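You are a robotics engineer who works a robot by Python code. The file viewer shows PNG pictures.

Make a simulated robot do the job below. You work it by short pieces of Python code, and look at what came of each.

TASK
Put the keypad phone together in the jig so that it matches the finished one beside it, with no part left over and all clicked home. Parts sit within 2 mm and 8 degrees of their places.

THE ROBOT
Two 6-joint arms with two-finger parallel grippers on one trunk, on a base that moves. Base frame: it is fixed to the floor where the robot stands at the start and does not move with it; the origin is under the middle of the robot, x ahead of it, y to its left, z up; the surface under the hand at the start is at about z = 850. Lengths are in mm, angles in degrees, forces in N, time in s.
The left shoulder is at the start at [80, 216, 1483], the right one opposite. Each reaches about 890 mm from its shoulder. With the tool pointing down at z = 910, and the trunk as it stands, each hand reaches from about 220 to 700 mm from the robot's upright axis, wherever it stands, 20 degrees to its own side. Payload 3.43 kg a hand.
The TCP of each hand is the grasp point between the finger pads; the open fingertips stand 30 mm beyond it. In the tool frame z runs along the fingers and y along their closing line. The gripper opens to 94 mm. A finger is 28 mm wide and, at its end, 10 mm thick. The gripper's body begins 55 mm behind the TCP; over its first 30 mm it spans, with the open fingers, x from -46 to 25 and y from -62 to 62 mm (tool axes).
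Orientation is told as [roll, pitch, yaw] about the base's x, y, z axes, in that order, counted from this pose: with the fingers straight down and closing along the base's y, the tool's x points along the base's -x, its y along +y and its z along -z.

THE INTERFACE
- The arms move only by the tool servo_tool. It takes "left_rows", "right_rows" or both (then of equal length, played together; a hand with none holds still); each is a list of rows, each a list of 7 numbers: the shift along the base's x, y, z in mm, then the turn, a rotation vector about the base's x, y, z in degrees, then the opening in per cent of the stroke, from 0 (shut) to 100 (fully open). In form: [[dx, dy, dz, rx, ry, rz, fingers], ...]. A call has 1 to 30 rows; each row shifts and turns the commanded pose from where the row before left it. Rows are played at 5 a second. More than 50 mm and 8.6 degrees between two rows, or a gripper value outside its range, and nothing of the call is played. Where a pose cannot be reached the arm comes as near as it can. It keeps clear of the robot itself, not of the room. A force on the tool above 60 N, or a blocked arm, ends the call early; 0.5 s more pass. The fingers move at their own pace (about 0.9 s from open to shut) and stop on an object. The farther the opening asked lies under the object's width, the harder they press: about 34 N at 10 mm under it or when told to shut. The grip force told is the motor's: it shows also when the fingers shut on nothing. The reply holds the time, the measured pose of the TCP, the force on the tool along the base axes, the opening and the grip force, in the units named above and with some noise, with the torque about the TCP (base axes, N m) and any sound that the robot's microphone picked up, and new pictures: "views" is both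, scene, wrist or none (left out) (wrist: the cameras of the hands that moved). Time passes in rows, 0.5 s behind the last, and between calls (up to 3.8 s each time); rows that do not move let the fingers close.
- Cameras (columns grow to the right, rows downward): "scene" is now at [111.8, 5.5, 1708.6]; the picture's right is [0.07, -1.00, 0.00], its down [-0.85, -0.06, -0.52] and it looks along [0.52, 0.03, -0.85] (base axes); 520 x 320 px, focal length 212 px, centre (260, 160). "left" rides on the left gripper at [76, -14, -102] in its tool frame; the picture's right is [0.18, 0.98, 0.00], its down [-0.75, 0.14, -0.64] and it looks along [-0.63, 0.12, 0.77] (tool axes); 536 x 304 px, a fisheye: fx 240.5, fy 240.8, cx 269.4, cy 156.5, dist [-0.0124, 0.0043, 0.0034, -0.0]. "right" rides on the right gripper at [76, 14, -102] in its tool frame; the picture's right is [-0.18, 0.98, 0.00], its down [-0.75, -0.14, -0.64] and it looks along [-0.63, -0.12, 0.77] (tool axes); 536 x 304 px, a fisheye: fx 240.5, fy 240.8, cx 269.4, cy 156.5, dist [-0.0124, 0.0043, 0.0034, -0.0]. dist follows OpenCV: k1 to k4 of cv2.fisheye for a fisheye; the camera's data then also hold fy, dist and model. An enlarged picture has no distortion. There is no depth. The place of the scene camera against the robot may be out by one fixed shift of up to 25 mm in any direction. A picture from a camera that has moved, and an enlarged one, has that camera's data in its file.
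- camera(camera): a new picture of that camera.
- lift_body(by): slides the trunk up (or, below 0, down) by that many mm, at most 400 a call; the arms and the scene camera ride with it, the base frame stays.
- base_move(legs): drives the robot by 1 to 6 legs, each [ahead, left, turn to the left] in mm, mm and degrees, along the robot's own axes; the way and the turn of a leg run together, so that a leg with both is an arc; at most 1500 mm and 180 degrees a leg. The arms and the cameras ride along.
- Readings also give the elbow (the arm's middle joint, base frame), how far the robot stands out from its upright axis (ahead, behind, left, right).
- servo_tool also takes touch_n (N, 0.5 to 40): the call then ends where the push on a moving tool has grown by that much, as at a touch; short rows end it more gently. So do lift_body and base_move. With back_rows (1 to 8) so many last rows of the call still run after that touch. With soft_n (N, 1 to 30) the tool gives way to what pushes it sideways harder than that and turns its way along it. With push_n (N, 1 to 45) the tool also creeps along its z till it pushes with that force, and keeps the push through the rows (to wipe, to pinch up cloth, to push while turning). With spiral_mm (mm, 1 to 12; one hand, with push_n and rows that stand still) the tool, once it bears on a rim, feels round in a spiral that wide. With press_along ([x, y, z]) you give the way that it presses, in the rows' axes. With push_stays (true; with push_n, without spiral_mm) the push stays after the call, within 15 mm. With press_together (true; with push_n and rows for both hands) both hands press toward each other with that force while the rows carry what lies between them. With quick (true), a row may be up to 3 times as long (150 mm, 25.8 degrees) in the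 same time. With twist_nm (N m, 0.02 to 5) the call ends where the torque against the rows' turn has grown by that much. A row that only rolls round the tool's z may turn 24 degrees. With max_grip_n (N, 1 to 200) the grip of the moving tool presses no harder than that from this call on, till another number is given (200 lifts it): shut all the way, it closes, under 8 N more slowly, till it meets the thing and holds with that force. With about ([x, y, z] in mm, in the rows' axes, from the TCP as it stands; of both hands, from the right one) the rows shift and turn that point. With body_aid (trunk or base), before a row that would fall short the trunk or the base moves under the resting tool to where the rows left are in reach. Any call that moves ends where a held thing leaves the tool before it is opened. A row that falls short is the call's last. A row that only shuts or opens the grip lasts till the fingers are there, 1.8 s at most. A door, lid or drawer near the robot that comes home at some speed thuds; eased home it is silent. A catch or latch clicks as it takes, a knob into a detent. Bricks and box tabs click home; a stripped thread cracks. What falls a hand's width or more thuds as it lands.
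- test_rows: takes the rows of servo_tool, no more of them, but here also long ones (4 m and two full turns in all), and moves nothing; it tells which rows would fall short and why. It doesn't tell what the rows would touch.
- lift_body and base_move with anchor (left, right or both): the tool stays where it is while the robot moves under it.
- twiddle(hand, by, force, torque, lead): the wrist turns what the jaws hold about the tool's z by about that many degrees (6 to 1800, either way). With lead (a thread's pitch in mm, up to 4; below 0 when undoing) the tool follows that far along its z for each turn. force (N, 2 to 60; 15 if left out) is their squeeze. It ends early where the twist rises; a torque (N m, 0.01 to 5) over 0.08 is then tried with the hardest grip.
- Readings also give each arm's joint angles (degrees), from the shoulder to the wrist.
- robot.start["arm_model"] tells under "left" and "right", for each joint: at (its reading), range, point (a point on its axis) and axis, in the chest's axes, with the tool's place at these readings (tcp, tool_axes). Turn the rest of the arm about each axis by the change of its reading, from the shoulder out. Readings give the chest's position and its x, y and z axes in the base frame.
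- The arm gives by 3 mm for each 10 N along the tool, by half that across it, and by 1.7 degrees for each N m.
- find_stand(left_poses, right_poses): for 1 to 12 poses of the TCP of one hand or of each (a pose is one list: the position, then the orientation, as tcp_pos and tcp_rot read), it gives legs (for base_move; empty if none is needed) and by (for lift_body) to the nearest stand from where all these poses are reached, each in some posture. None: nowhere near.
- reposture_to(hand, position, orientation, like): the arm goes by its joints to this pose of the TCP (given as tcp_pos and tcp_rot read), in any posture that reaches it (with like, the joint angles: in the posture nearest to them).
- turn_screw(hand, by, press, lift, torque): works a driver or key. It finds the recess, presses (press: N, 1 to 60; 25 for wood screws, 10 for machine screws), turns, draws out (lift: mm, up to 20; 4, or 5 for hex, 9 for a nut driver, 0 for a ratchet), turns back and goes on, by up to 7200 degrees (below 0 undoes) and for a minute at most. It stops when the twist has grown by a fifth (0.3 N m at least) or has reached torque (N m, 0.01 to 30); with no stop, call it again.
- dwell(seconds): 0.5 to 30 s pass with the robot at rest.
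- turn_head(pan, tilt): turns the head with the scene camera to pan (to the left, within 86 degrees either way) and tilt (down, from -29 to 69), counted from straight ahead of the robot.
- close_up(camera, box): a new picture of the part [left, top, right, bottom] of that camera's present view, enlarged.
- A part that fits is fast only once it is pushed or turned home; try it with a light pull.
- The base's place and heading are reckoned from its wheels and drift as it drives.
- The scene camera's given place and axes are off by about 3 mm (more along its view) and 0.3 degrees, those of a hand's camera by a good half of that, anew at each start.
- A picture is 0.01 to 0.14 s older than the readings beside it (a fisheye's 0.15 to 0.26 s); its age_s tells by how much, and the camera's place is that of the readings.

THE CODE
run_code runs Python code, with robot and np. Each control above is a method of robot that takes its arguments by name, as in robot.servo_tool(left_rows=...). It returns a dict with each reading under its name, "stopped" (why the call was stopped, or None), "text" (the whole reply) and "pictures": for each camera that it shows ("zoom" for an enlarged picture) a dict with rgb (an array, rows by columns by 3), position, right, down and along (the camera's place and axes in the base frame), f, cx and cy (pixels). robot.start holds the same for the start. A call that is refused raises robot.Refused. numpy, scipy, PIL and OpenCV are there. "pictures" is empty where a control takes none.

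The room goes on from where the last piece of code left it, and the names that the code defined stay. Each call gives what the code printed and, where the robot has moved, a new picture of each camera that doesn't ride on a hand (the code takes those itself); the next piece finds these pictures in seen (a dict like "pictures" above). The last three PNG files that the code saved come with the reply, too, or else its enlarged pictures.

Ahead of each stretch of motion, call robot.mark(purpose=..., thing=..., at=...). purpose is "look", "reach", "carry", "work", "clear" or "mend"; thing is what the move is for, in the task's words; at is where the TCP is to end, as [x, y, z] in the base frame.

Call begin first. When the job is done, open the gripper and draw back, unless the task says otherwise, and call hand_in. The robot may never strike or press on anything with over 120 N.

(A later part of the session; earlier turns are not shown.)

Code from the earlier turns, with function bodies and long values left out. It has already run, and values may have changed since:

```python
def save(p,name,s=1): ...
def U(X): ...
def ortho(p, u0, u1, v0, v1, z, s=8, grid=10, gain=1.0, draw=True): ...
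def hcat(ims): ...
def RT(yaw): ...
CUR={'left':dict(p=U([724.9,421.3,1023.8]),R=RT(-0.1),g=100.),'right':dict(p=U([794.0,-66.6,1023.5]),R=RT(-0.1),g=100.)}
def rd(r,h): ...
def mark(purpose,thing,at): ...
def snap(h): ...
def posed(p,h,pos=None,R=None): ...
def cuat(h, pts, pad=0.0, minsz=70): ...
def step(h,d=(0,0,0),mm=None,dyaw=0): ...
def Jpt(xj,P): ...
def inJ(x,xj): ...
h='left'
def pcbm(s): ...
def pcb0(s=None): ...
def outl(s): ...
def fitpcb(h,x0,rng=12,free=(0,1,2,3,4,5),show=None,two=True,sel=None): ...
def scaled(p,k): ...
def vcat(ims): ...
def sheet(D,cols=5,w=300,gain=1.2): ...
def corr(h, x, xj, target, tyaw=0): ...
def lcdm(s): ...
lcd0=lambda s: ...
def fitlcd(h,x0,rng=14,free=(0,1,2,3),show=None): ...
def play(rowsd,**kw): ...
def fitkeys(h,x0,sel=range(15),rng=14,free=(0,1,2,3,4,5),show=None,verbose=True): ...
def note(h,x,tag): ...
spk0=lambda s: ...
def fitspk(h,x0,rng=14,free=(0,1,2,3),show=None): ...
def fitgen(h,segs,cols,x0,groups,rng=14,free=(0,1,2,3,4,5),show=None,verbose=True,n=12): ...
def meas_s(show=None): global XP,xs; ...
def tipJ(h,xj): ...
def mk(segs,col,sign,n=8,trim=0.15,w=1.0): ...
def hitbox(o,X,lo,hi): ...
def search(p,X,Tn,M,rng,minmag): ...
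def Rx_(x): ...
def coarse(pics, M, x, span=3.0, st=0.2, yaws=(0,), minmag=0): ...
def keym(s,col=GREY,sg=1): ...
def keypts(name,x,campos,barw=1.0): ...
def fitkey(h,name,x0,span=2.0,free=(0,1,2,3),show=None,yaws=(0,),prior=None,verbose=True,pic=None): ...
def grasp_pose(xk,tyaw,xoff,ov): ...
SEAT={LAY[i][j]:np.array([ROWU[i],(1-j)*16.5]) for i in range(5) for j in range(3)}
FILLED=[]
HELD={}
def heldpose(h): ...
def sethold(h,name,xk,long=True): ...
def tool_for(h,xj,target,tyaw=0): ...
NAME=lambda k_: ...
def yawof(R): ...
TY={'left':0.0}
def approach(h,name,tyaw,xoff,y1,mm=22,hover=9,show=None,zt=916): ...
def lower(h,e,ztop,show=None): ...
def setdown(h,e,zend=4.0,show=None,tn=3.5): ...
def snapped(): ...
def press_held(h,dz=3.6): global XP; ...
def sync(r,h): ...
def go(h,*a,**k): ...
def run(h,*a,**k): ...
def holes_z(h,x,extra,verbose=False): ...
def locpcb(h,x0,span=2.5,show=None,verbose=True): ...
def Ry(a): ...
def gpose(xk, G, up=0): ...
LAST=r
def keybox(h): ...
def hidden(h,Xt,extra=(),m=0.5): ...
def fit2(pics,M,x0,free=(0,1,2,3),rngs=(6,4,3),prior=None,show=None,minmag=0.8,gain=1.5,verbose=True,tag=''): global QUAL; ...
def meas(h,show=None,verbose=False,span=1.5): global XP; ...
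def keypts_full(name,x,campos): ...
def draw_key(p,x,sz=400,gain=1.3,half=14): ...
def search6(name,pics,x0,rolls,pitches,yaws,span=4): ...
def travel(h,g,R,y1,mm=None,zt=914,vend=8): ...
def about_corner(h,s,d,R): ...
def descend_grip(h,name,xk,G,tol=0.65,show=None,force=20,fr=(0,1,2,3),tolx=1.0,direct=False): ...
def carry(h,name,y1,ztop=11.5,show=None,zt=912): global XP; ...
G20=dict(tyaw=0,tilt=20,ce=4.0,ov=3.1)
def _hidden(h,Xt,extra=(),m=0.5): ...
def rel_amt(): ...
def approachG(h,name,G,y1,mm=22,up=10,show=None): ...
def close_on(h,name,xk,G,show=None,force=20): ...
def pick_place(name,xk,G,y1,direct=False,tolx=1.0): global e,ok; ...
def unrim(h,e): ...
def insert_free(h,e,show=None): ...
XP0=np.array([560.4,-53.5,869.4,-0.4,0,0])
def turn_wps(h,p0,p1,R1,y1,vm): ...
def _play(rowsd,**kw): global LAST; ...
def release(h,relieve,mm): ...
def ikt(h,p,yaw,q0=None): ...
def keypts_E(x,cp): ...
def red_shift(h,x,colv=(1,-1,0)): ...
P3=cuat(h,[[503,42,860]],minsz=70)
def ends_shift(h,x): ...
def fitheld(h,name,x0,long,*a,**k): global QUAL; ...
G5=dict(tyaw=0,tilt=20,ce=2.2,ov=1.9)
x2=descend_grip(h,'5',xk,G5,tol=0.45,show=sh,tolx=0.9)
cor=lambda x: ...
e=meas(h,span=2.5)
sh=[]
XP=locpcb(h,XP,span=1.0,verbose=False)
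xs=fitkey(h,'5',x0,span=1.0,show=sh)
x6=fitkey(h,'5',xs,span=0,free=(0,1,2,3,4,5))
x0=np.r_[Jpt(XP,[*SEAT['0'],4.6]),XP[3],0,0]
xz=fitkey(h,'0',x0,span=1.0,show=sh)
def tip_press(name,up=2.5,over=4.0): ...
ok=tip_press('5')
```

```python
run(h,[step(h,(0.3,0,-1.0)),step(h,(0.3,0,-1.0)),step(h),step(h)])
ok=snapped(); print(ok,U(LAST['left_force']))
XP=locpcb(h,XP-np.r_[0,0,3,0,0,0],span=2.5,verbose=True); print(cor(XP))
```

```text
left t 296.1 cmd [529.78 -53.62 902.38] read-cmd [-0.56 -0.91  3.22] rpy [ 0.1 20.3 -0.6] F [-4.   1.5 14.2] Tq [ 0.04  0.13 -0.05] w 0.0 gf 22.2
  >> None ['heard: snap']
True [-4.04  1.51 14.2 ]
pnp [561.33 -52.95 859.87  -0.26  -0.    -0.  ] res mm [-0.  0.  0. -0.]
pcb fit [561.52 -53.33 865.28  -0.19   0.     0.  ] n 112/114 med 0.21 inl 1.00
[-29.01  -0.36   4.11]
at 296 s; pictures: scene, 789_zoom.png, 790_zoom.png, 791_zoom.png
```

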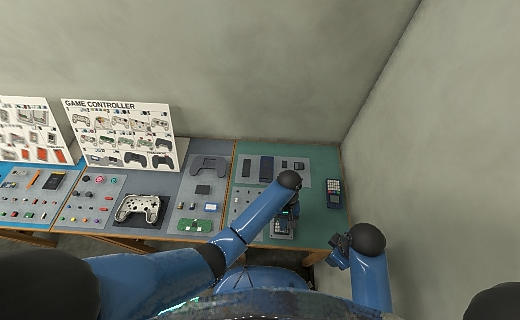

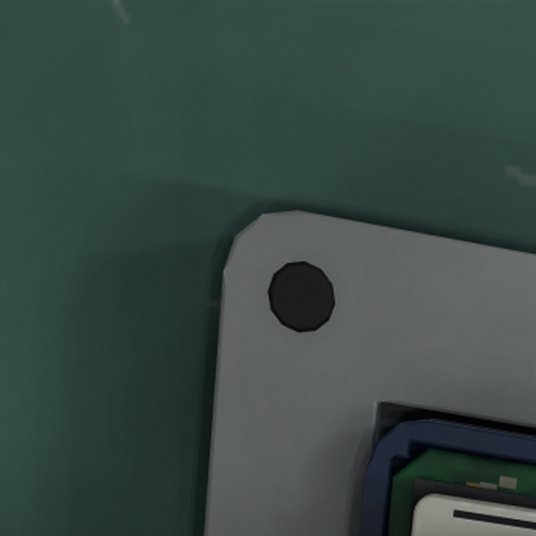

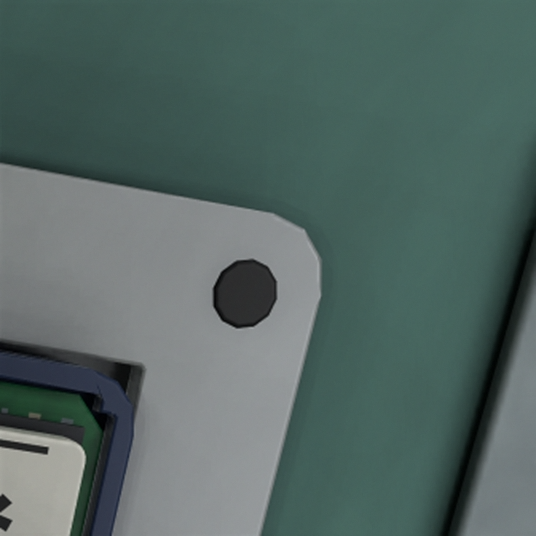

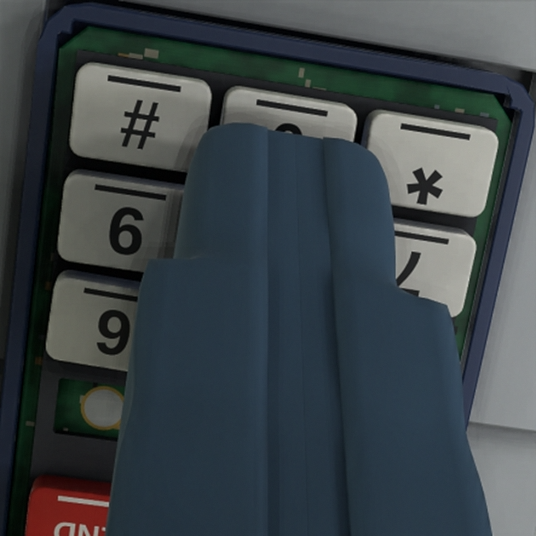

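```python
x3=search6('3',[P3],np.array([506.5,42.5,861.5]),(15,25,35),(0,15),(83,))
print(x3, Rx_(x3))
hcat([draw_key(P3,x3,536),ortho(P3,480,525,22,62,861.5,s=12,grid=5,gain=1.3)]).save('a.png')
```

```text
3 [(0.81, [507.3, 43.2, 863.6, 89.2, 28.7, 12.1]), (0.81, [507.3, 43.2, 863.6, 89.2, 28.7, 12.1])]
[507.34  43.23 863.63  89.19  28.7   12.06] [[ 0.01 -0.88  0.48]
 [ 0.98  0.11  0.18]
 [-0.21  0.47  0.86]]
at 296 s; pictures: a.png
```

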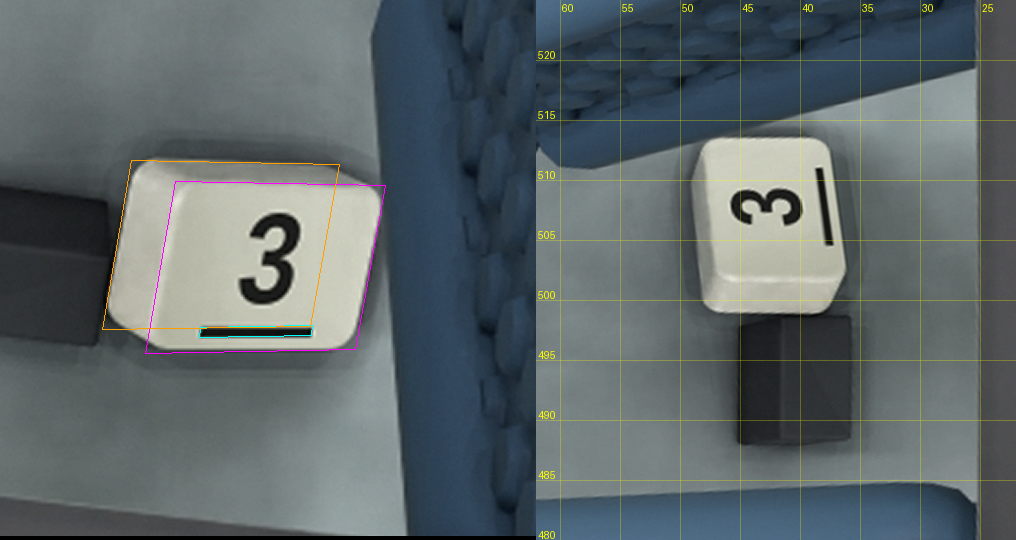

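```python
CUR[h]['p']=CUR[h]['p']-np.r_[(XP[:2]-XP0[:2])*0.8,0]
def cpose(corner,yaw,tilt):
    R=RT(yaw)@Ry(tilt); return np.array(corner,float)-R@[-14,0,30],R
g,R=cpose([509.5,42.7,857.5+12],-7,27); print(g,ikt(h,g,R))
mark('reach',NAME('3'),g-[0,0,12])
c=CUR[h]['p']; CUR[h]['p']=c
go(h,[(c+[0,0,6],None,None,4),(c+[-1,4,14],None,18,10),(g+[3,-10,12],R,None,30),(g,None,None,8)],still=3); TY[h]=-7
p=cuat(h,[[505,42.7,861]],minsz=70)
x3b=search6('3',[p],np.array([506,43,862.]),(28,),(12,),(89,))
hcat([draw_key(p,x3b,536),ortho(p,480,525,22,62,861.5,s=12,grid=5,gain=1.3)]).save('a.png')
```

```text
[510.64  42.56 902.59] (array([ -30.,    2.,    0.,   89.,   11., -115.,   25.]), 11.3)
left t 297.8 cmd [510.64  42.56 902.59] read-cmd [  8.04 -44.18   9.01] rpy [-0.2 24.  -3.9] F [1.1 0.4 0. ] Tq [-0.   -0.04  0.02] w 18.0 gf 0.0
  >> None ['left hand out of reach, approached as far as the arm can: row 6 (row 6: joint 5 at its end (1 is at the shoulder); short by 13.0 mm and 2.0 degrees)']
3 [(0.27, [504.1, 38.8, 861.8, 83.0, 32.4, -9.0])]
at 298 s; pictures: scene, a.png
```

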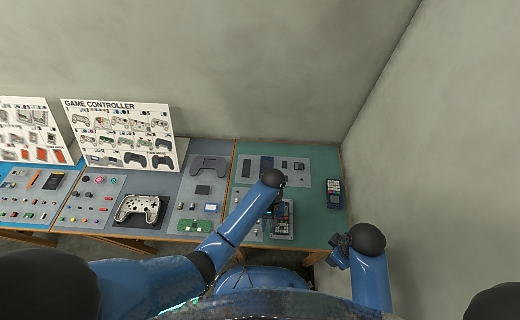

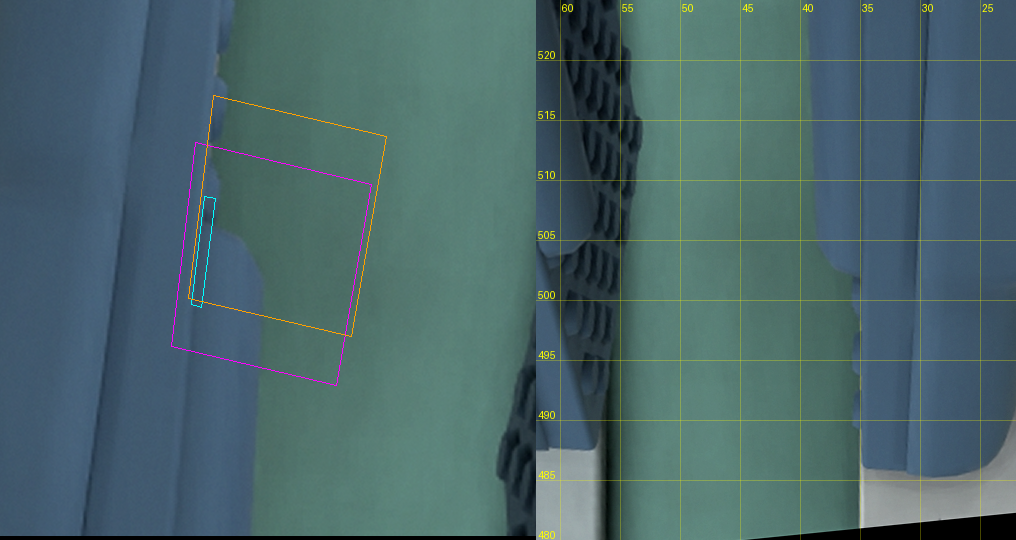

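```python
print(LAST['text'][:1500])
CUR[h]['p'],CUR[h]['R']=rd(LAST,h)
for tl in (18,20,21,22,23):
    for dz in (0,12):
        g,R=cpose([510.5,42.7,857.5+dz],-7,tl); print(tl,dz,ikt(h,g,R))
g,R=gpose(np.array([543.8,39.2,860,0,0,0]),dict(G20,tilt=21.5),13); print('1',ikt(h,g,R))
g,R=gpose(np.array([504.6,121.3,860,0,0,0]),G5,13); print('8',ikt(h,g,R))
g,R=gpose(np.array([512,62,860,83,0,0]),G20,13); print('3 regrip',ikt(h,g,R))
g,R=gpose(np.array([619.3,131.6,867.5,90,0,0]),G5,13); print('2',ikt(h,g,R))
pf=posed(snap(h),h); ortho(pf,470,560,10,100,861,s=8,grid=10,gain=1.2).save('a.png')
```

```text
t: 297.8
left_tcp_pos: [514.9, 62.5, 911.6]
left_tcp_rot: [-0.2, 24.0, 3.2]
left_force: [1.0, 0.5, 0.0]
left_wrist_torque: [0.0, -0.04, 0.02]
left_gripper_width: 18.0
left_finger_force: 0.0
left_joint angles: [-34.3, 5.6, 0.0, 89.2, 13.3, -115.1, 34.0]
left_elbow: [313.4, 215.2, 1109.7]
left hand out of reach, approached as far as the arm can: row 6 (row 6: joint 5 at its end (1 is at the shoulder); short by 13.0 mm and 2.0 degrees)
right_tcp_pos: [448.8, -160.4, 982.7]
right_tcp_rot: [-0.1, 0.1, 57.1]
right_force: [0.9, 0.8, 0.7]
right_wrist_torque: [-0.04, -0.01, 0.01]
right_gripper_width: 49.6
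right_finger_force: 0.1
right_joint angles: [-1.3, -33.7, 0.0, 137.9, -0.2, -104.1, -48.9]
right_elbow: [138.0, -203.5, 1144.7]
left joints allow a turn about the tool's z of: [200.0, -130.0]
trunk travel left (down, up): [-799.0, 41.0]
robot x, y, heading: [196.3, 27.7, 7.2]
stands out: [468.0, 370.0, 332.0, 325.0]
chest position: [196.4, 23.0, 1467.0]
chest axes: [[0.9926, 0.1217, -0.0001], [-0.1217, 0.9926, 0.0], [0.0001, 0.0, 1.0]]
head pan, tilt: [3.8, 58.4]
18 0 (array([ -32.,   -2.,    0.,   96.,    8., -110.,   26.]), 0.0)
18 12 (array([ -32.,   -2.,    0.,   98.,    8., -112.,   27.]), 0.0)
20 0 (array([ -31.,   -1.,    0.,   94.,    9., -111.,   26.]), 0.0)
20 12 (array([ -31.,   -1.,    0.,   96.,    9., -113.,   26.]), 0.0)
21 0 (array([ -31.,   -1.,    0.,   93.,    9., -112.,   26.]), 0.0)
21 12 (array([ -31.,   -1.,    0.,   95.,    9., -114.,   26.]), 0.0)
22 0 (array([ -31.,   -0.,    0.,   92.,    9., -112.,   26.]), 0.0)
22 12 (array([ -31.,   -0.,    0.,   95.,   10., -114.,   26.]), 0.0)
23 0 (array([ -30.,    1.,    0.,   91.,   10., -113.,   26.]), 0.0)
23 12 (array([ -30.,    0.,    0.,   94.,   10., -115.,   26.]), 0.5)
1 (array([ -27.,    4.,    0.,   89.,   10., -113.,   30.]), 0.0)
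8 (array([ -17.,   -7.,    0.,  103.,    7., -115.,   19.]), 0.0)
3 regrip (array([-19., -16.,   0., 110.,  20., -90., 103.]), 0.0)
2 (array([ -2.,  -3.,   0.,  99.,  20., -96.,  95.]), 0.0)
at 298 s; pictures: a.png
```

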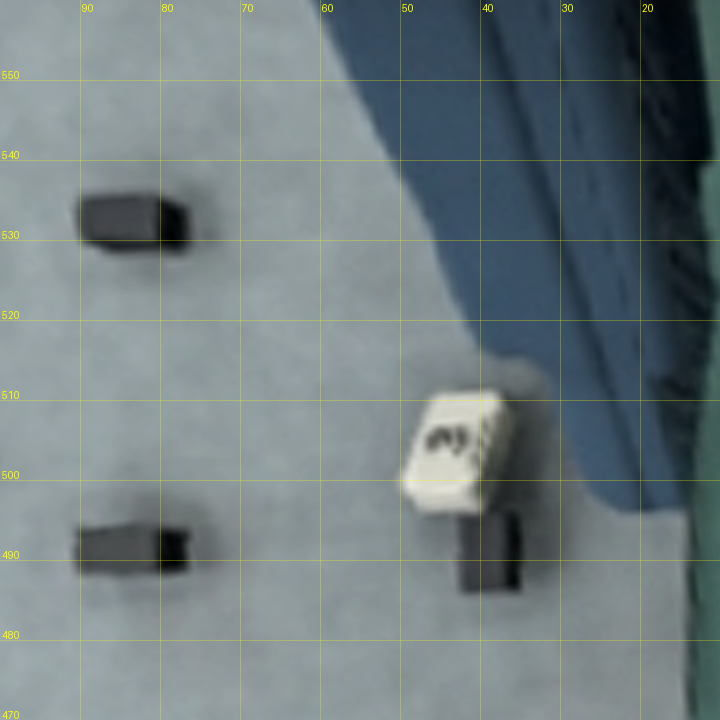

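```python
g,R=cpose([510.0,42.7,857.5+12],-7,21)
mark('reach',NAME('3'),g-[0,0,12])
go(h,[(g+[1,-8,4],R,None,20),(g,None,None,8)],still=3); TY[h]=-7
p=cuat(h,[[505,42.7,861]],minsz=70)
x3b=search6('3',[p],np.array([506,43,862.]),(28,),(12,),(89,))
hcat([draw_key(p,x3b,536),ortho(p,480,525,22,62,861.5,s=12,grid=5,gain=1.3)]).save('a.png')
```

```text
left t 299.6 cmd [507.7   42.98 902.52] read-cmd [ 1.59 -0.2   0.78] rpy [ 0.4 21.  -7.1] F [-0.2 -0.2 -0.9] Tq [-0.01  0.01  0.  ] w 18.0 gf 0.2
3 [(0.82, [504.8, 43.7, 862.0, 88.8, 29.5, 12.8])]
at 300 s; pictures: scene, a.png
```

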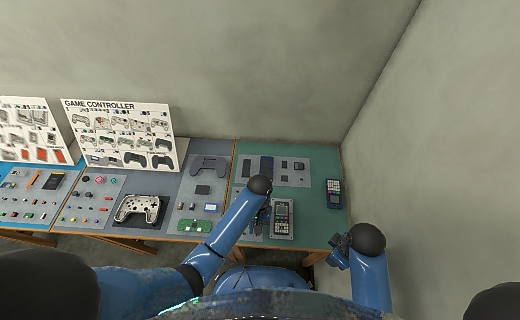

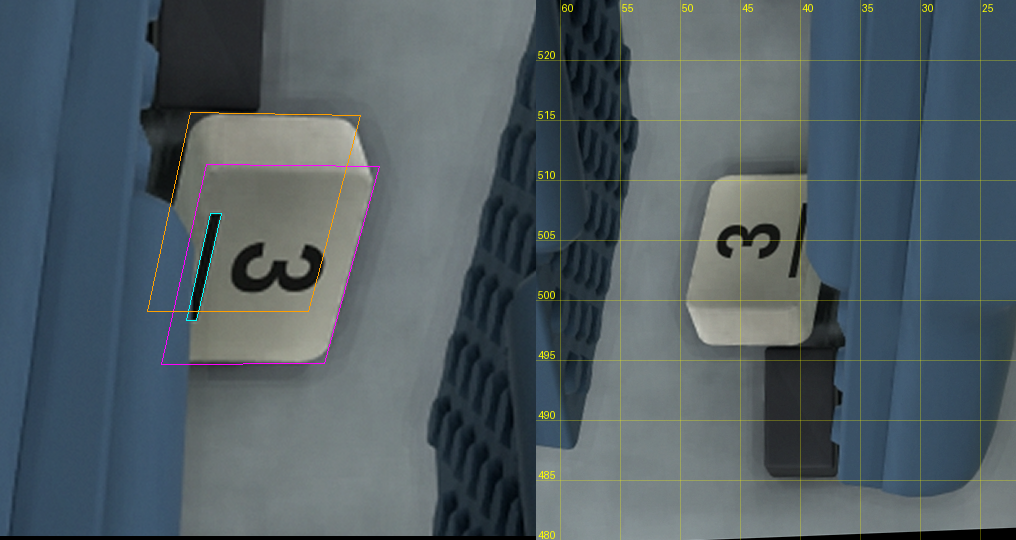

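```python
g,R=cpose([508.6,43.2,857.5],-7,21)
go(h,[(g+[0,0,4],R,None,5),(g,R,None,2.5)],still=0)
run(h,[step(h,mm=0)],max_grip_n=10); w=LAST['left_gripper_width']
if 8<w<11:
    mark('carry',NAME('3'),g+[7,18,0])
    run(h,[step(h,(2,0.5,1.5)),step(h,(2.5,6,0.7)),step(h,(1.5,7,0)),step(h,(1,4,-1.2)),step(h,(0,0.5,-1.2)),step(h,mm=22),step(h),step(h)])
p=cuat(h,[[511,61,860]],minsz=60)
xk=fitkey(h,'3',np.array([510,61,860,83,0,0.]),span=4,yaws=(-5,0,5),show=(sh:=[]))
hcat([sh[0],ortho(p,490,530,41,81,860,s=12,grid=5,gain=1.3)]).save('a.png')
```

```text
left t 300.9 cmd [506.3   43.48 890.52] read-cmd [ 1.43 -0.31  0.78] rpy [ 0.4 21.  -7.1] F [ 0.   1.  -0.7] Tq [ 0.    0.   -0.01] w 18.0 gf 0.1
left t 301.9 cmd [506.3   43.48 890.52] read-cmd [ 2.31 -0.52  2.48] rpy [-0.2 20.9 -7.2] F [ 0.2 -0.9 -0.4] Tq [ 0.01 -0.01 -0.02] w 9.8 gf 6.4
left t 304.0 cmd [513.3   61.48 890.32] read-cmd [ 2.08 -1.42  2.68] rpy [-0.3 20.9 -7.2] F [ 0.4 -0.6  0.1] Tq [-0.   -0.02  0.02] w 21.4 gf 0.0
3 fit [507.69  61.55 858.01  82.15   0.     0.  ] n 70/70 med 0.18 inl 1.00
at 304 s; pictures: scene, a.png
```

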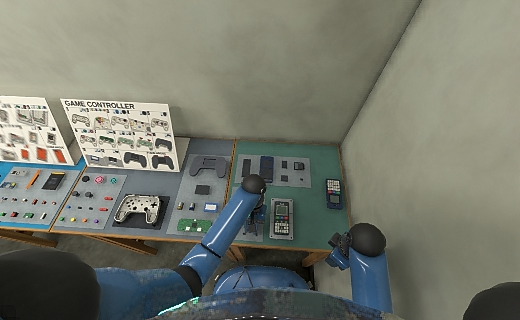

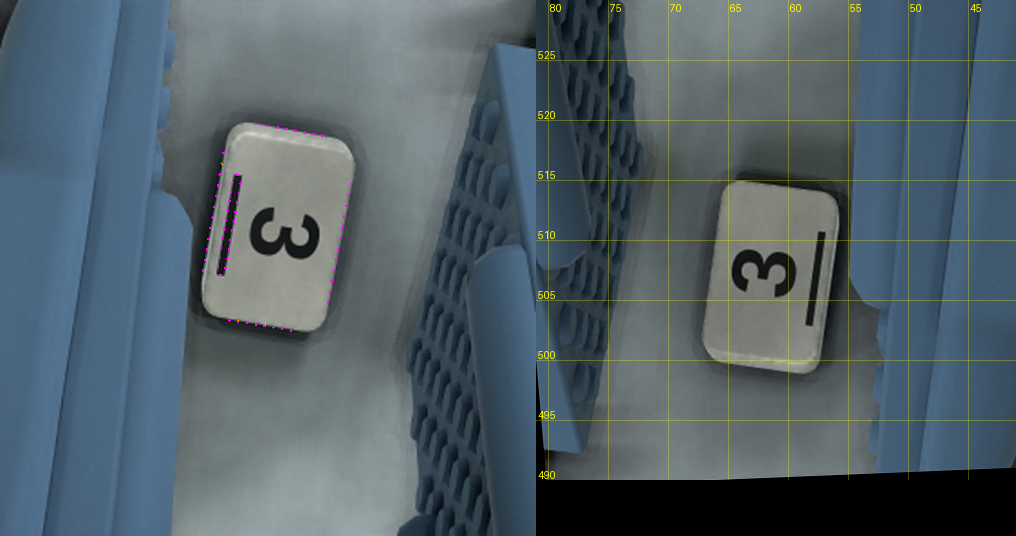

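```python
off=np.array([1.8,-0.8,2.0]); CUR[h]['p']=CUR[h]['p']+off; xk[:3]+=off
g,R=gpose(xk,G20,8.5); print(ikt(h,g,R))
mark('reach',NAME('3'),gpose(xk,G20)[0])
c=CUR[h]['p']
go(h,[(c+[0,0,7],None,None,7)]+turn_wps(h,c+[0,0,7],g,R,82,20),still=3)
sh=[]
xk=fitkey(h,'3',xk,span=4,yaws=(-3,0,3),show=sh); print(QUAL)
if QUAL['inl']>0.85: pick_place('3',xk,G20,0,direct=True)
save(cuat(h,[heldpose(h)[:3] if h in HELD else xk[:3]],minsz=80),'b.png',2)
```

```text
(array([-19., -16.,   0., 110.,  20., -89., 102.]), 0.0)
left t 307.7 cmd [509.64  61.84 898.39] read-cmd [ 0.28 -0.3  -1.39] rpy [ 0.5 20.  82.4] F [-0.6 -0.7 -0.1] Tq [-0.03 -0.01  0.01] w 21.4 gf 0.0
3 fit [509.74  60.34 860.6   81.77   0.     0.  ] n 62/62 med 0.17 inl 1.00
{'n': 62, 'tot': 62, 'med': 0.1731105728836384, 'inl': 1.0}
left t 309.6 cmd [509.9   61.44 890.47] read-cmd [-1.41 -0.01 -0.17] rpy [ 0.1 19.9 81.9] F [-0.6  0.3 -0.2] Tq [0.   0.04 0.  ] w 21.4 gf 0.0
3 fit [510.06  59.99 859.98  81.91   0.     0.  ] n 62/62 med 0.20 inl 1.00
  off (along pad, across, down) [ 0.36 -0.41  0.61]
left t 310.8 cmd [509.9   61.44 890.47] read-cmd [-1.62 -0.09 -0.27] rpy [-0.5 19.9 81.7] F [-0.6 -0.2  0.2] Tq [-0.02  0.06  0.01] w 14.1 gf 17.8
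3 fit [509.98  60.05 859.99  81.85  -0.47  -0.41] n 33/33 med 0.06 inl 1.00
  held [-9.09 -0.03 29.13] w 14.1
left t 315.2 cmd [544.87 -69.86 911.37] read-cmd [ 0.39  0.13 -0.27] rpy [ 0.3 20.3 -0.2] F [-0.1 -0.1  0.4] Tq [-0.03 -0.06  0.01] w 14.1 gf 17.7
3 err [ 0.12  0.54 11.15 -0.05] | tool [-9.1  -0.03 29.11] tilt [ 0.28 -0.21] | pcb [560.29 -53.83 869.76  -0.28] q 1.00/1.00 n148 inJig [ 0.14 -0.02  5.41 -0.    2.  ]
left t 316.2 cmd [544.75 -70.4  907.93] read-cmd [ 0.64  0.05 -1.23] rpy [ 0.4 20.3 -0.2] F [ 0.1  0.7 -0.4] Tq [ 0.03 -0.01 -0.04] w 14.1 gf 17.9
3 err [ 0.39 -0.32  7.61 -0.01] | tool [-9.1  -0.03 29.12] tilt [ 0.37 -0.19] | pcb [559.92 -53.47 869.85  -0.36] q 1.00/1.00 n154 inJig [ 0.14 -0.13  5.4  -0.06  2.  ]
left t 318.2 cmd [544.44 -70.14 904.21] read-cmd [-0.23 -0.77  0.79] rpy [ 0.4 20.2 -0.2] F [0.8 0.9 2.6] Tq [0.01 0.01 0.02] w 14.1 gf 17.6
3 err [-0.5  -0.6   4.95  0.02] | tool [-9.12 -0.03 29.11] tilt [ 0.38 -0.3 ] | pcb [560.58 -52.94 868.79  -0.36] q 1.00/1.00 n154 inJig [ 0.04 -0.25  5.41 -0.07  2.  ]
left t 319.3 cmd [544.44 -70.14 900.01] read-cmd [-0.18  0.44  3.19] rpy [ 0.4 20.4 -0.2] F [-2.3  2.5 13.4] Tq [ 0.14  0.04 -0.04] w 14.2 gf 17.7
  >> None ['heard: snap']
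3 err [-0.28 -0.42  3.93 -0.06] | tool [-9.17 -0.01 29.03] tilt [ 0.36 -0.02] | pcb [560.3  -53.1  865.68  -0.35] q 1.00/0.85 n154 inJig [-0.02 -0.33  5.4  -0.06  2.  ]
OK
at 319 s; pictures: scene, a.png, b.png
```

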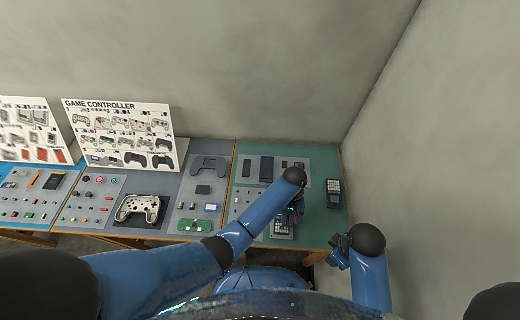

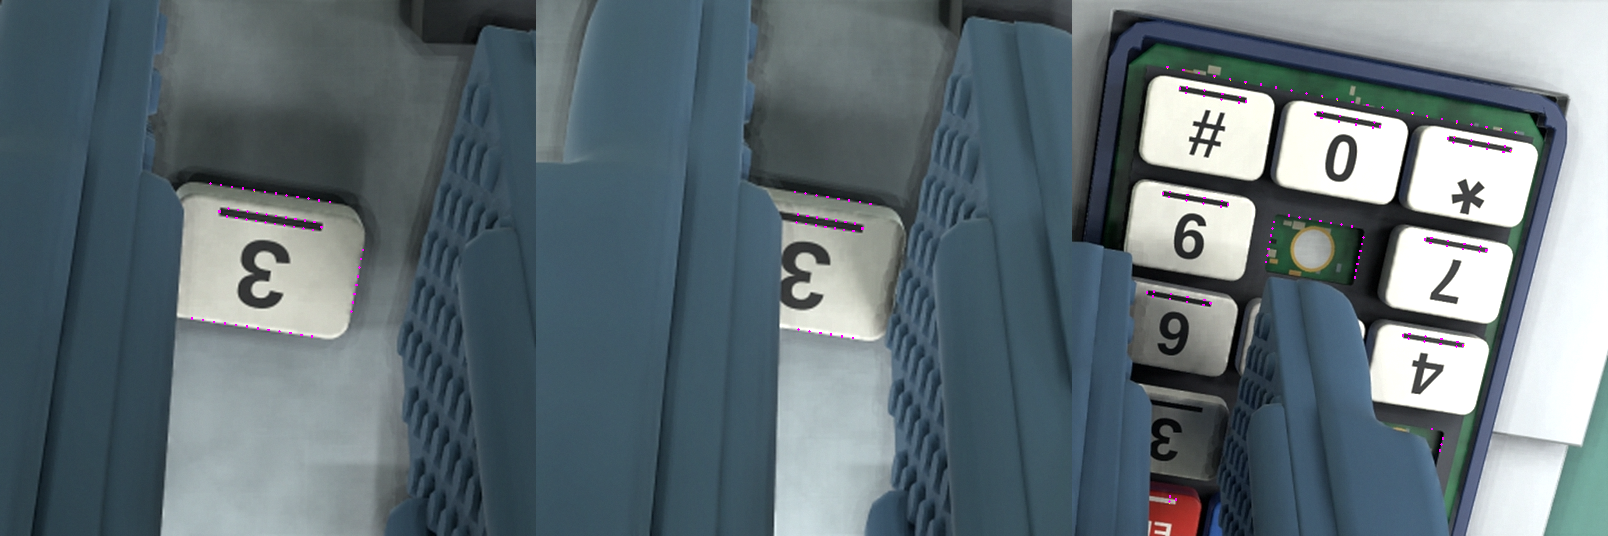

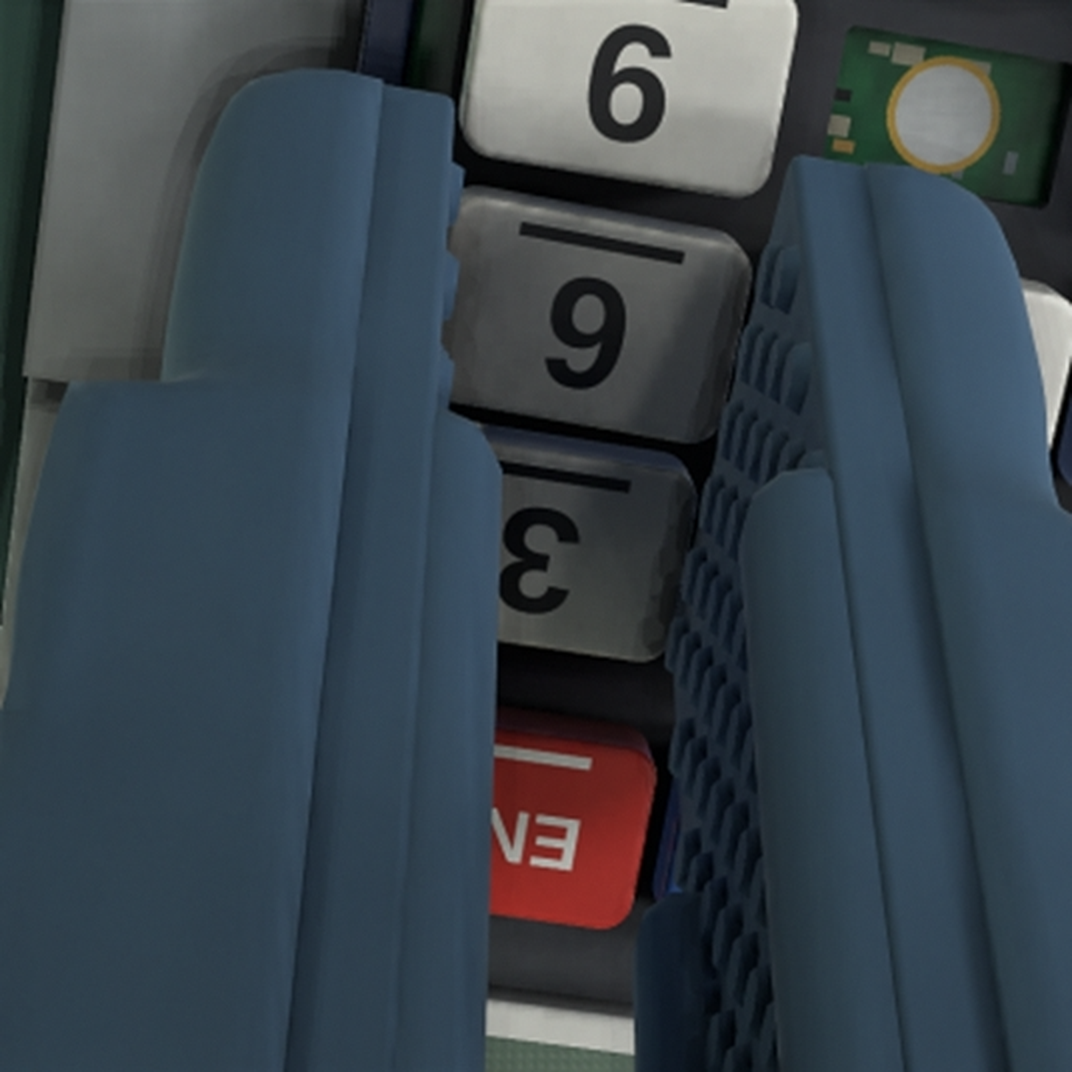

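```python
release(h,rel_amt(),19)
x1=np.array([543.8,39.2,860,0,0,0.]); g,R=gpose(x1,G20,13.1)
chk=[ikt(h,g+[0,0,dz],R) for dz in (0,12)]; print(chk)
assert max(c_[1] for c_ in chk)<0.3
sh=[]
xk=approachG(h,'1',G20,0,mm=22,show=sh); print(QUAL)
p=cuat(h,[xk[:3]],minsz=70)
hcat([sh[0],ortho(p,522,562,20,60,861,s=12,grid=5,gain=1.3)]).save('a.png')
```

```text
left t 320.4 cmd [544.44 -70.14 904.21] read-cmd [ 0.01  0.31 -1.11] rpy [ 0.5 20.4 -0.2] F [0.2 0.2 0.2] Tq [-0.01 -0.06  0.  ] w 19.1 gf 0.1
[(array([ -27.,    4.,    0.,   91.,   10., -112.,   30.]), 0.0), (array([ -27.,    4.,    0.,   93.,   10., -114.,   30.]), 0.0)]
(array([ -27.,    4.,    0.,   92.,   10., -113.,   30.]), 0.0)
left t 322.7 cmd [544.9   39.2  902.98] read-cmd [ 0.72 -0.04 -0.58] rpy [-0.1 20.3 -0.3] F [-0.3  0.2 -0.3] Tq [-0.01  0.   -0.01] w 22.0 gf 0.1
1 fit [543.38  39.92 861.17  -2.96   0.     0.  ] n 62/62 med 0.11 inl 1.00
{'n': 62, 'tot': 62, 'med': 0.11297976094973226, 'inl': 1.0}
at 323 s; pictures: scene, a.png
```

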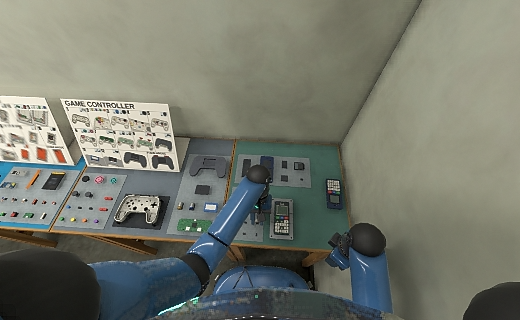

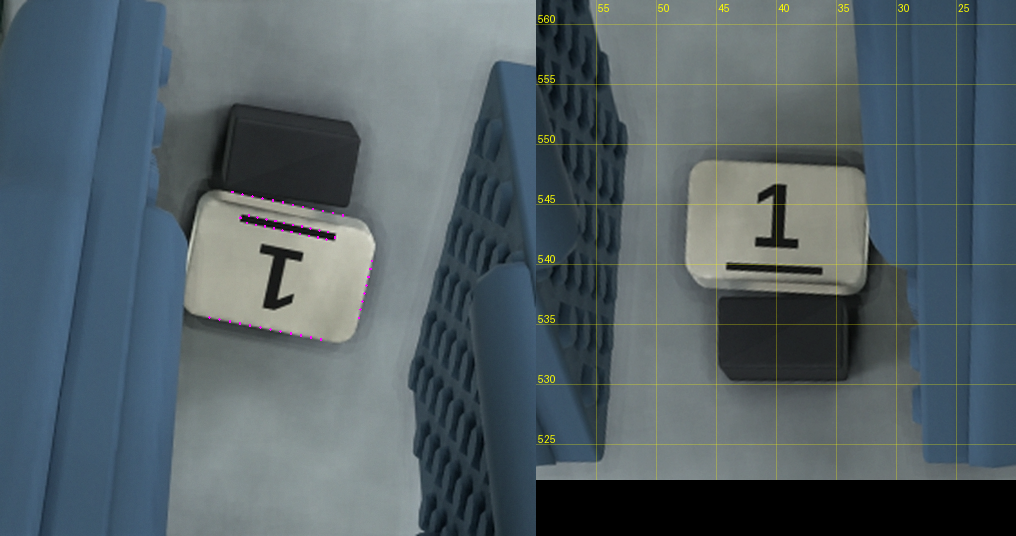

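```python
mark('reach',NAME('1'),gpose(xk,G20)[0])
pick_place('1',xk,G20,0)
save(cuat(h,[heldpose(h)[:3] if h in HELD else xk[:3]],minsz=80),'b.png',2)
```

```text
left t 324.6 cmd [544.48  39.86 891.05] read-cmd [ 0.34 -0.7  -2.15] rpy [ 0.1 19.9 -2.7] F [ 0.6  0.2 -0.3] Tq [-0.01  0.02  0.02] w 22.0 gf 0.1
1 fit [543.76  40.57 861.28  -3.07   0.     0.  ] n 62/62 med 0.12 inl 1.00
  off (along pad, across, down) [-0.29  0.62 -0.11]
left t 325.9 cmd [544.48  39.86 891.05] read-cmd [-0.2  -0.13 -0.95] rpy [ 0.1 19.9 -2.7] F [-0.1 -0.6  0.1] Tq [ 0.01 -0.01 -0.01] w 14.0 gf 18.9
1 fit [543.79  39.91 861.3   -2.77   0.09  -0.3 ] n 32/32 med 0.06 inl 1.00
  held [-9.47 -0.03 28.21] w 14.0
left t 328.4 cmd [544.37 -36.86 910.65] read-cmd [ 0.55  0.83 -1.65] rpy [-0.2 20.1 -0.6] F [-0.2 -0.6 -0.1] Tq [-0.04 -0.    0.01] w 14.0 gf 18.9
1 err [-0.07  0.94 10.48 -0.22] | tool [-9.47 -0.03 28.2 ] tilt [-0.19 -0.24] | pcb [560.56 -54.54 870.43  -0.34] q 0.98/1.00 n188 inJig [ 0.1  -0.41  5.42  0.    2.  ]
left t 329.5 cmd [544.44 -37.8  907.87] read-cmd [ 0.35 -0.13 -2.07] rpy [-0.2 20.  -0.6] F [-0.1  0.1 -0.3] Tq [ 0.   -0.04  0.01] w 14.0 gf 19.4
1 err [ 0.37 -0.62  7.18 -0.23] | tool [-9.47 -0.03 28.19] tilt [-0.19 -0.39] | pcb [560.27 -53.92 870.96  -0.34] q 0.99/1.00 n184 inJig [ 0.04 -0.44  5.42  0.03  2.  ]
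left t 331.3 cmd [544.15 -37.3  904.59] read-cmd [ 1.15  0.22 -1.09] rpy [-0.2 20.  -0.6] F [0.3 0.6 2.7] Tq [ 0.03 -0.    0.01] w 14.0 gf 19.4
1 err [-0.07 -0.2   5.14 -0.22] | tool [-9.47 -0.02 28.19] tilt [-0.19 -0.51] | pcb [560.42 -53.85 869.72  -0.36] q 0.97/1.00 n181 inJig [ 0.15 -0.33  5.42 -0.02  2.  ]
left t 332.4 cmd [544.15 -37.3  900.39] read-cmd [1.05 0.23 2.71] rpy [-0.3 20.  -0.5] F [0.6 1.4 8.5] Tq [ 0.04  0.02 -0.01] w 14.0 gf 18.9
  >> None ['heard: snap']
1 err [-0.24 -0.5   4.61 -0.13] | tool [-9.46 -0.02 28.18] tilt [-0.29 -0.38] | pcb [560.58 -53.6  866.06  -0.33] q 0.96/1.00 n173 inJig [ 0.3  -0.01  5.42 -0.12  2.  ]
OK
at 332 s; pictures: scene, a.png, b.png
```

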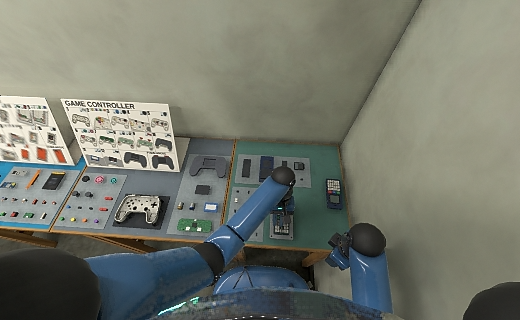

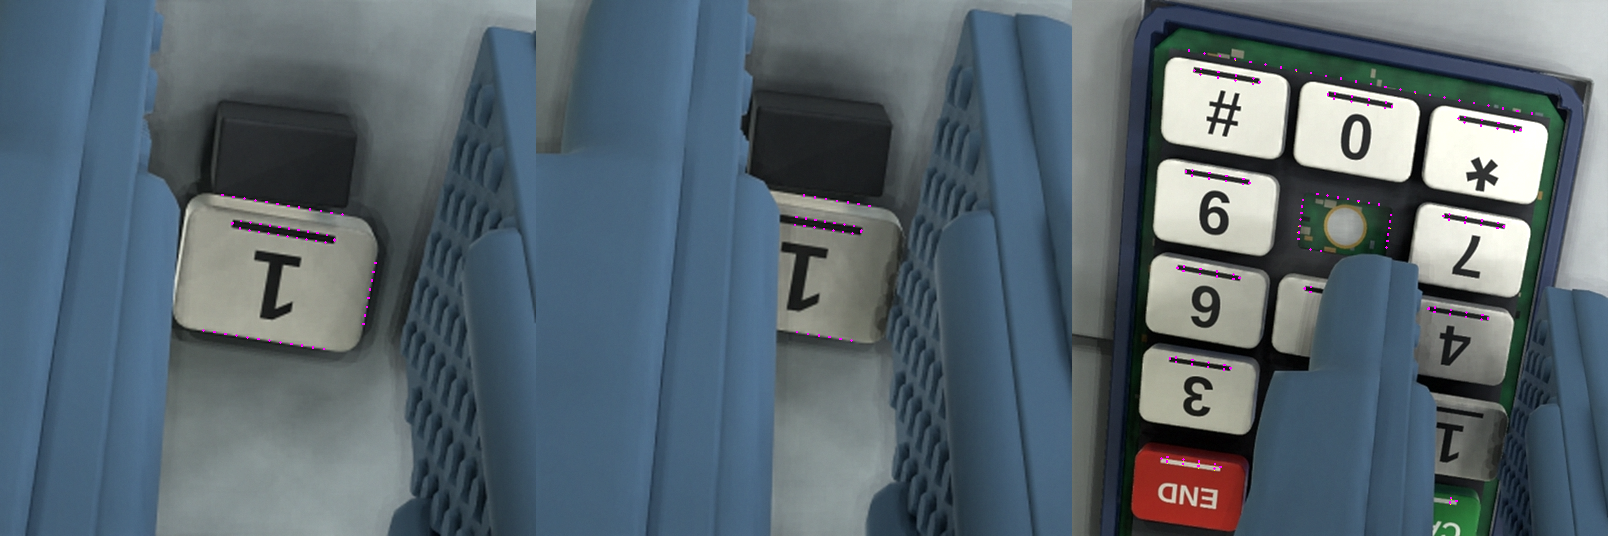

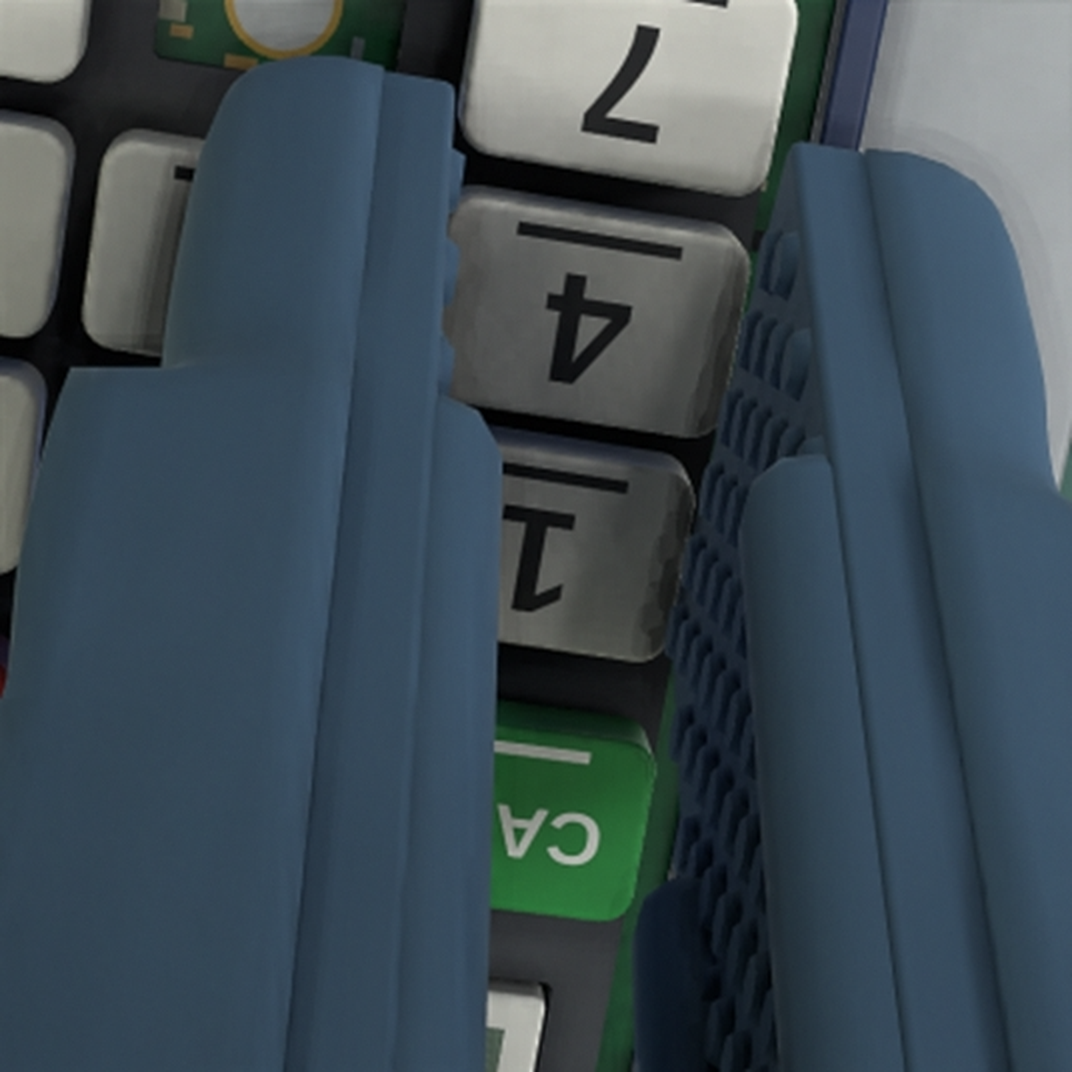

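```python
G8=dict(tyaw=0,tilt=18,ce=2.7,ov=1.95)
x8=np.array([504.6,121.3,860,0,0,0.]); g,R=gpose(x8,G8,12)
chk=[ikt(h,g+[0,0,dz],R) for dz in (0,10)]; print(chk)
assert max(c_[1] for c_ in chk)<0.3
release(h,rel_amt(),19)
sh=[]
xk=approachG(h,'8',G8,0,mm=22,show=sh); print(QUAL)
p=cuat(h,[xk[:3]],minsz=80)
hcat([sh[0],ortho(p,480,520,102,142,861.5,s=12,grid=5,gain=1.3)]).save('a.png')
```

```text
[(array([ -18.,   -9.,    0.,  104.,    6., -113.,   19.]), 0.0), (array([ -18.,   -9.,    0.,  106.,    6., -115.,   20.]), 0.0)]
left t 334.0 cmd [544.15 -37.3  903.45] read-cmd [ 0.01 -0.85  0.35] rpy [-0.3 19.9 -0.5] F [-0.   0.6  1.7] Tq [-0.03  0.02 -0.04] w 19.0 gf 0.2
(array([ -18.,   -9.,    0.,  106.,    6., -114.,   20.]), 0.0)
left t 336.7 cmd [503.26 121.3  902.86] read-cmd [-0.51 -0.82 -0.36] rpy [ 0.2 18.2 -0.2] F [0.4 0.6 0.1] Tq [ 0.01  0.01 -0.05] w 22.0 gf 0.1
8 fit [505.51 122.11 860.6   -0.69   0.     0.  ] n 62/62 med 0.17 inl 1.00
{'n': 62, 'tot': 62, 'med': 0.17238274204921616, 'inl': 1.0}
at 337 s; pictures: scene, a.png
```

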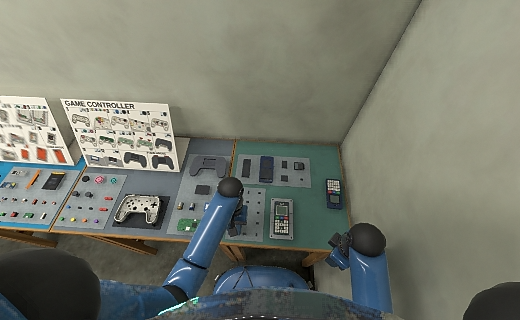

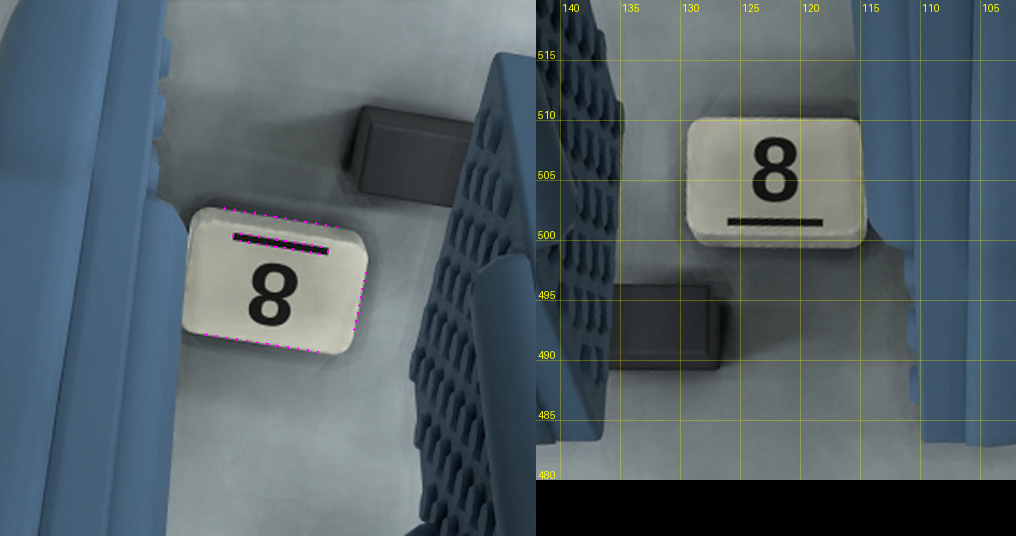

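```python
def shallow_pick(name,xk,G,y1):
    global e,x2
    sh=[]; mark('reach',NAME(name),gpose(xk,G)[0])
    x2=descend_grip(h,name,xk,G,tol=0.4,show=sh,tolx=0.9)
    print('corner in key',cor(x2),QUAL,LAST['left_gripper_width'])
    if QUAL['inl']>0.85 and 13.4<LAST['left_gripper_width']<15:
        e=carry(h,name,y1,show=sh); print('corner',cor(XP))
        if QUAL['inl']>0.85 and max(abs(e[0]),abs(e[1]))<3.5 and abs(e[3])<3 and LAST['left_gripper_width']>13.3:
            e=lower(h,e,e[2]-cor(XP)[2]+6.3); print('corner',cor(XP))
    hcat(sh[:3]).save('b.png')
    save(cuat(h,[heldpose(h)[:3]],minsz=80),'a.png',2)
shallow_pick('8',xk,G8,0)
```

```text
left t 338.6 cmd [504.17 122.13 891.51] read-cmd [-0.64  0.58 -0.21] rpy [-0.2 18.  -0.6] F [0.  0.1 0.1] Tq [-0.01 -0.03  0.03] w 22.0 gf 0.1
8 fit [505.68 121.24 861.11  -0.62   0.     0.  ] n 62/62 med 0.11 inl 1.00
  off (along pad, across, down) [-0.17 -0.77 -0.5 ]
left t 339.3 cmd [504.33 121.35 892.01] read-cmd [-0.81  1.35 -0.71] rpy [-0.2 18.  -0.6] F [-0.  -0.1 -0.3] Tq [-0.02  0.03 -0.02] w 22.0 gf 0.1
8 fit [505.8  120.48 861.49  -0.67   0.     0.  ] n 62/62 med 0.12 inl 1.00
  off (along pad, across, down) [-0.13 -0.76 -0.38]
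left t 340.5 cmd [504.33 121.35 892.01] read-cmd [ 0.35  0.1  -1.71] rpy [-0.2 18.  -0.6] F [-0.1 -0.1 -0.3] Tq [0.01 0.01 0.01] w 14.3 gf 18.8
8 fit [505.65 121.2  861.43  -0.5   -0.18  -0.43] n 32/32 med 0.08 inl 1.00
  held [-10.7   -0.04  28.68] w 14.3
corner in key [ 2.71  0.04 -2.29] {'n': 32, 'tot': 32, 'med': 0.08334410674549908, 'inl': 1.0} 14.3
left t 343.6 cmd [518.31 -53.16 911.5 ] read-cmd [-1.92  0.03 -1.8 ] rpy [ 0.2 18.5 -0.6] F [-0.  -0.4  0.3] Tq [ 0.02 -0.03  0.02] w 14.3 gf 19.4
8 err [-0.64 -1.02 10.89 -0.2 ] | tool [-10.74  -0.04  28.69] tilt [ 0.19 -0.1 ] | pcb [561.05 -52.39 869.99  -0.45] q 0.93/1.00 n41 inJig [-0.54  0.3   5.41 -0.16  2.  ]
corner [-38.98  -1.01   8.61]
left t 345.0 cmd [518.96 -52.14 909.19] read-cmd [-0.67 -0.32 -0.49] rpy [ 0.2 18.5 -0.6] F [-0.1  0.2 -0.1] Tq [-0.01  0.    0.03] w 14.3 gf 18.5
8 err [ 0.55  0.17  8.37 -0.23] | tool [-10.74  -0.04  28.69] tilt [ 0.19 -0.05] | pcb [560.49 -52.53 870.19  -0.41] q 1.00/1.00 n41 inJig [-0.61  0.26  5.4  -0.12  2.  ]
corner [-37.77   0.19   6.1 ]
at 345 s; pictures: scene, b.png, a.png
```

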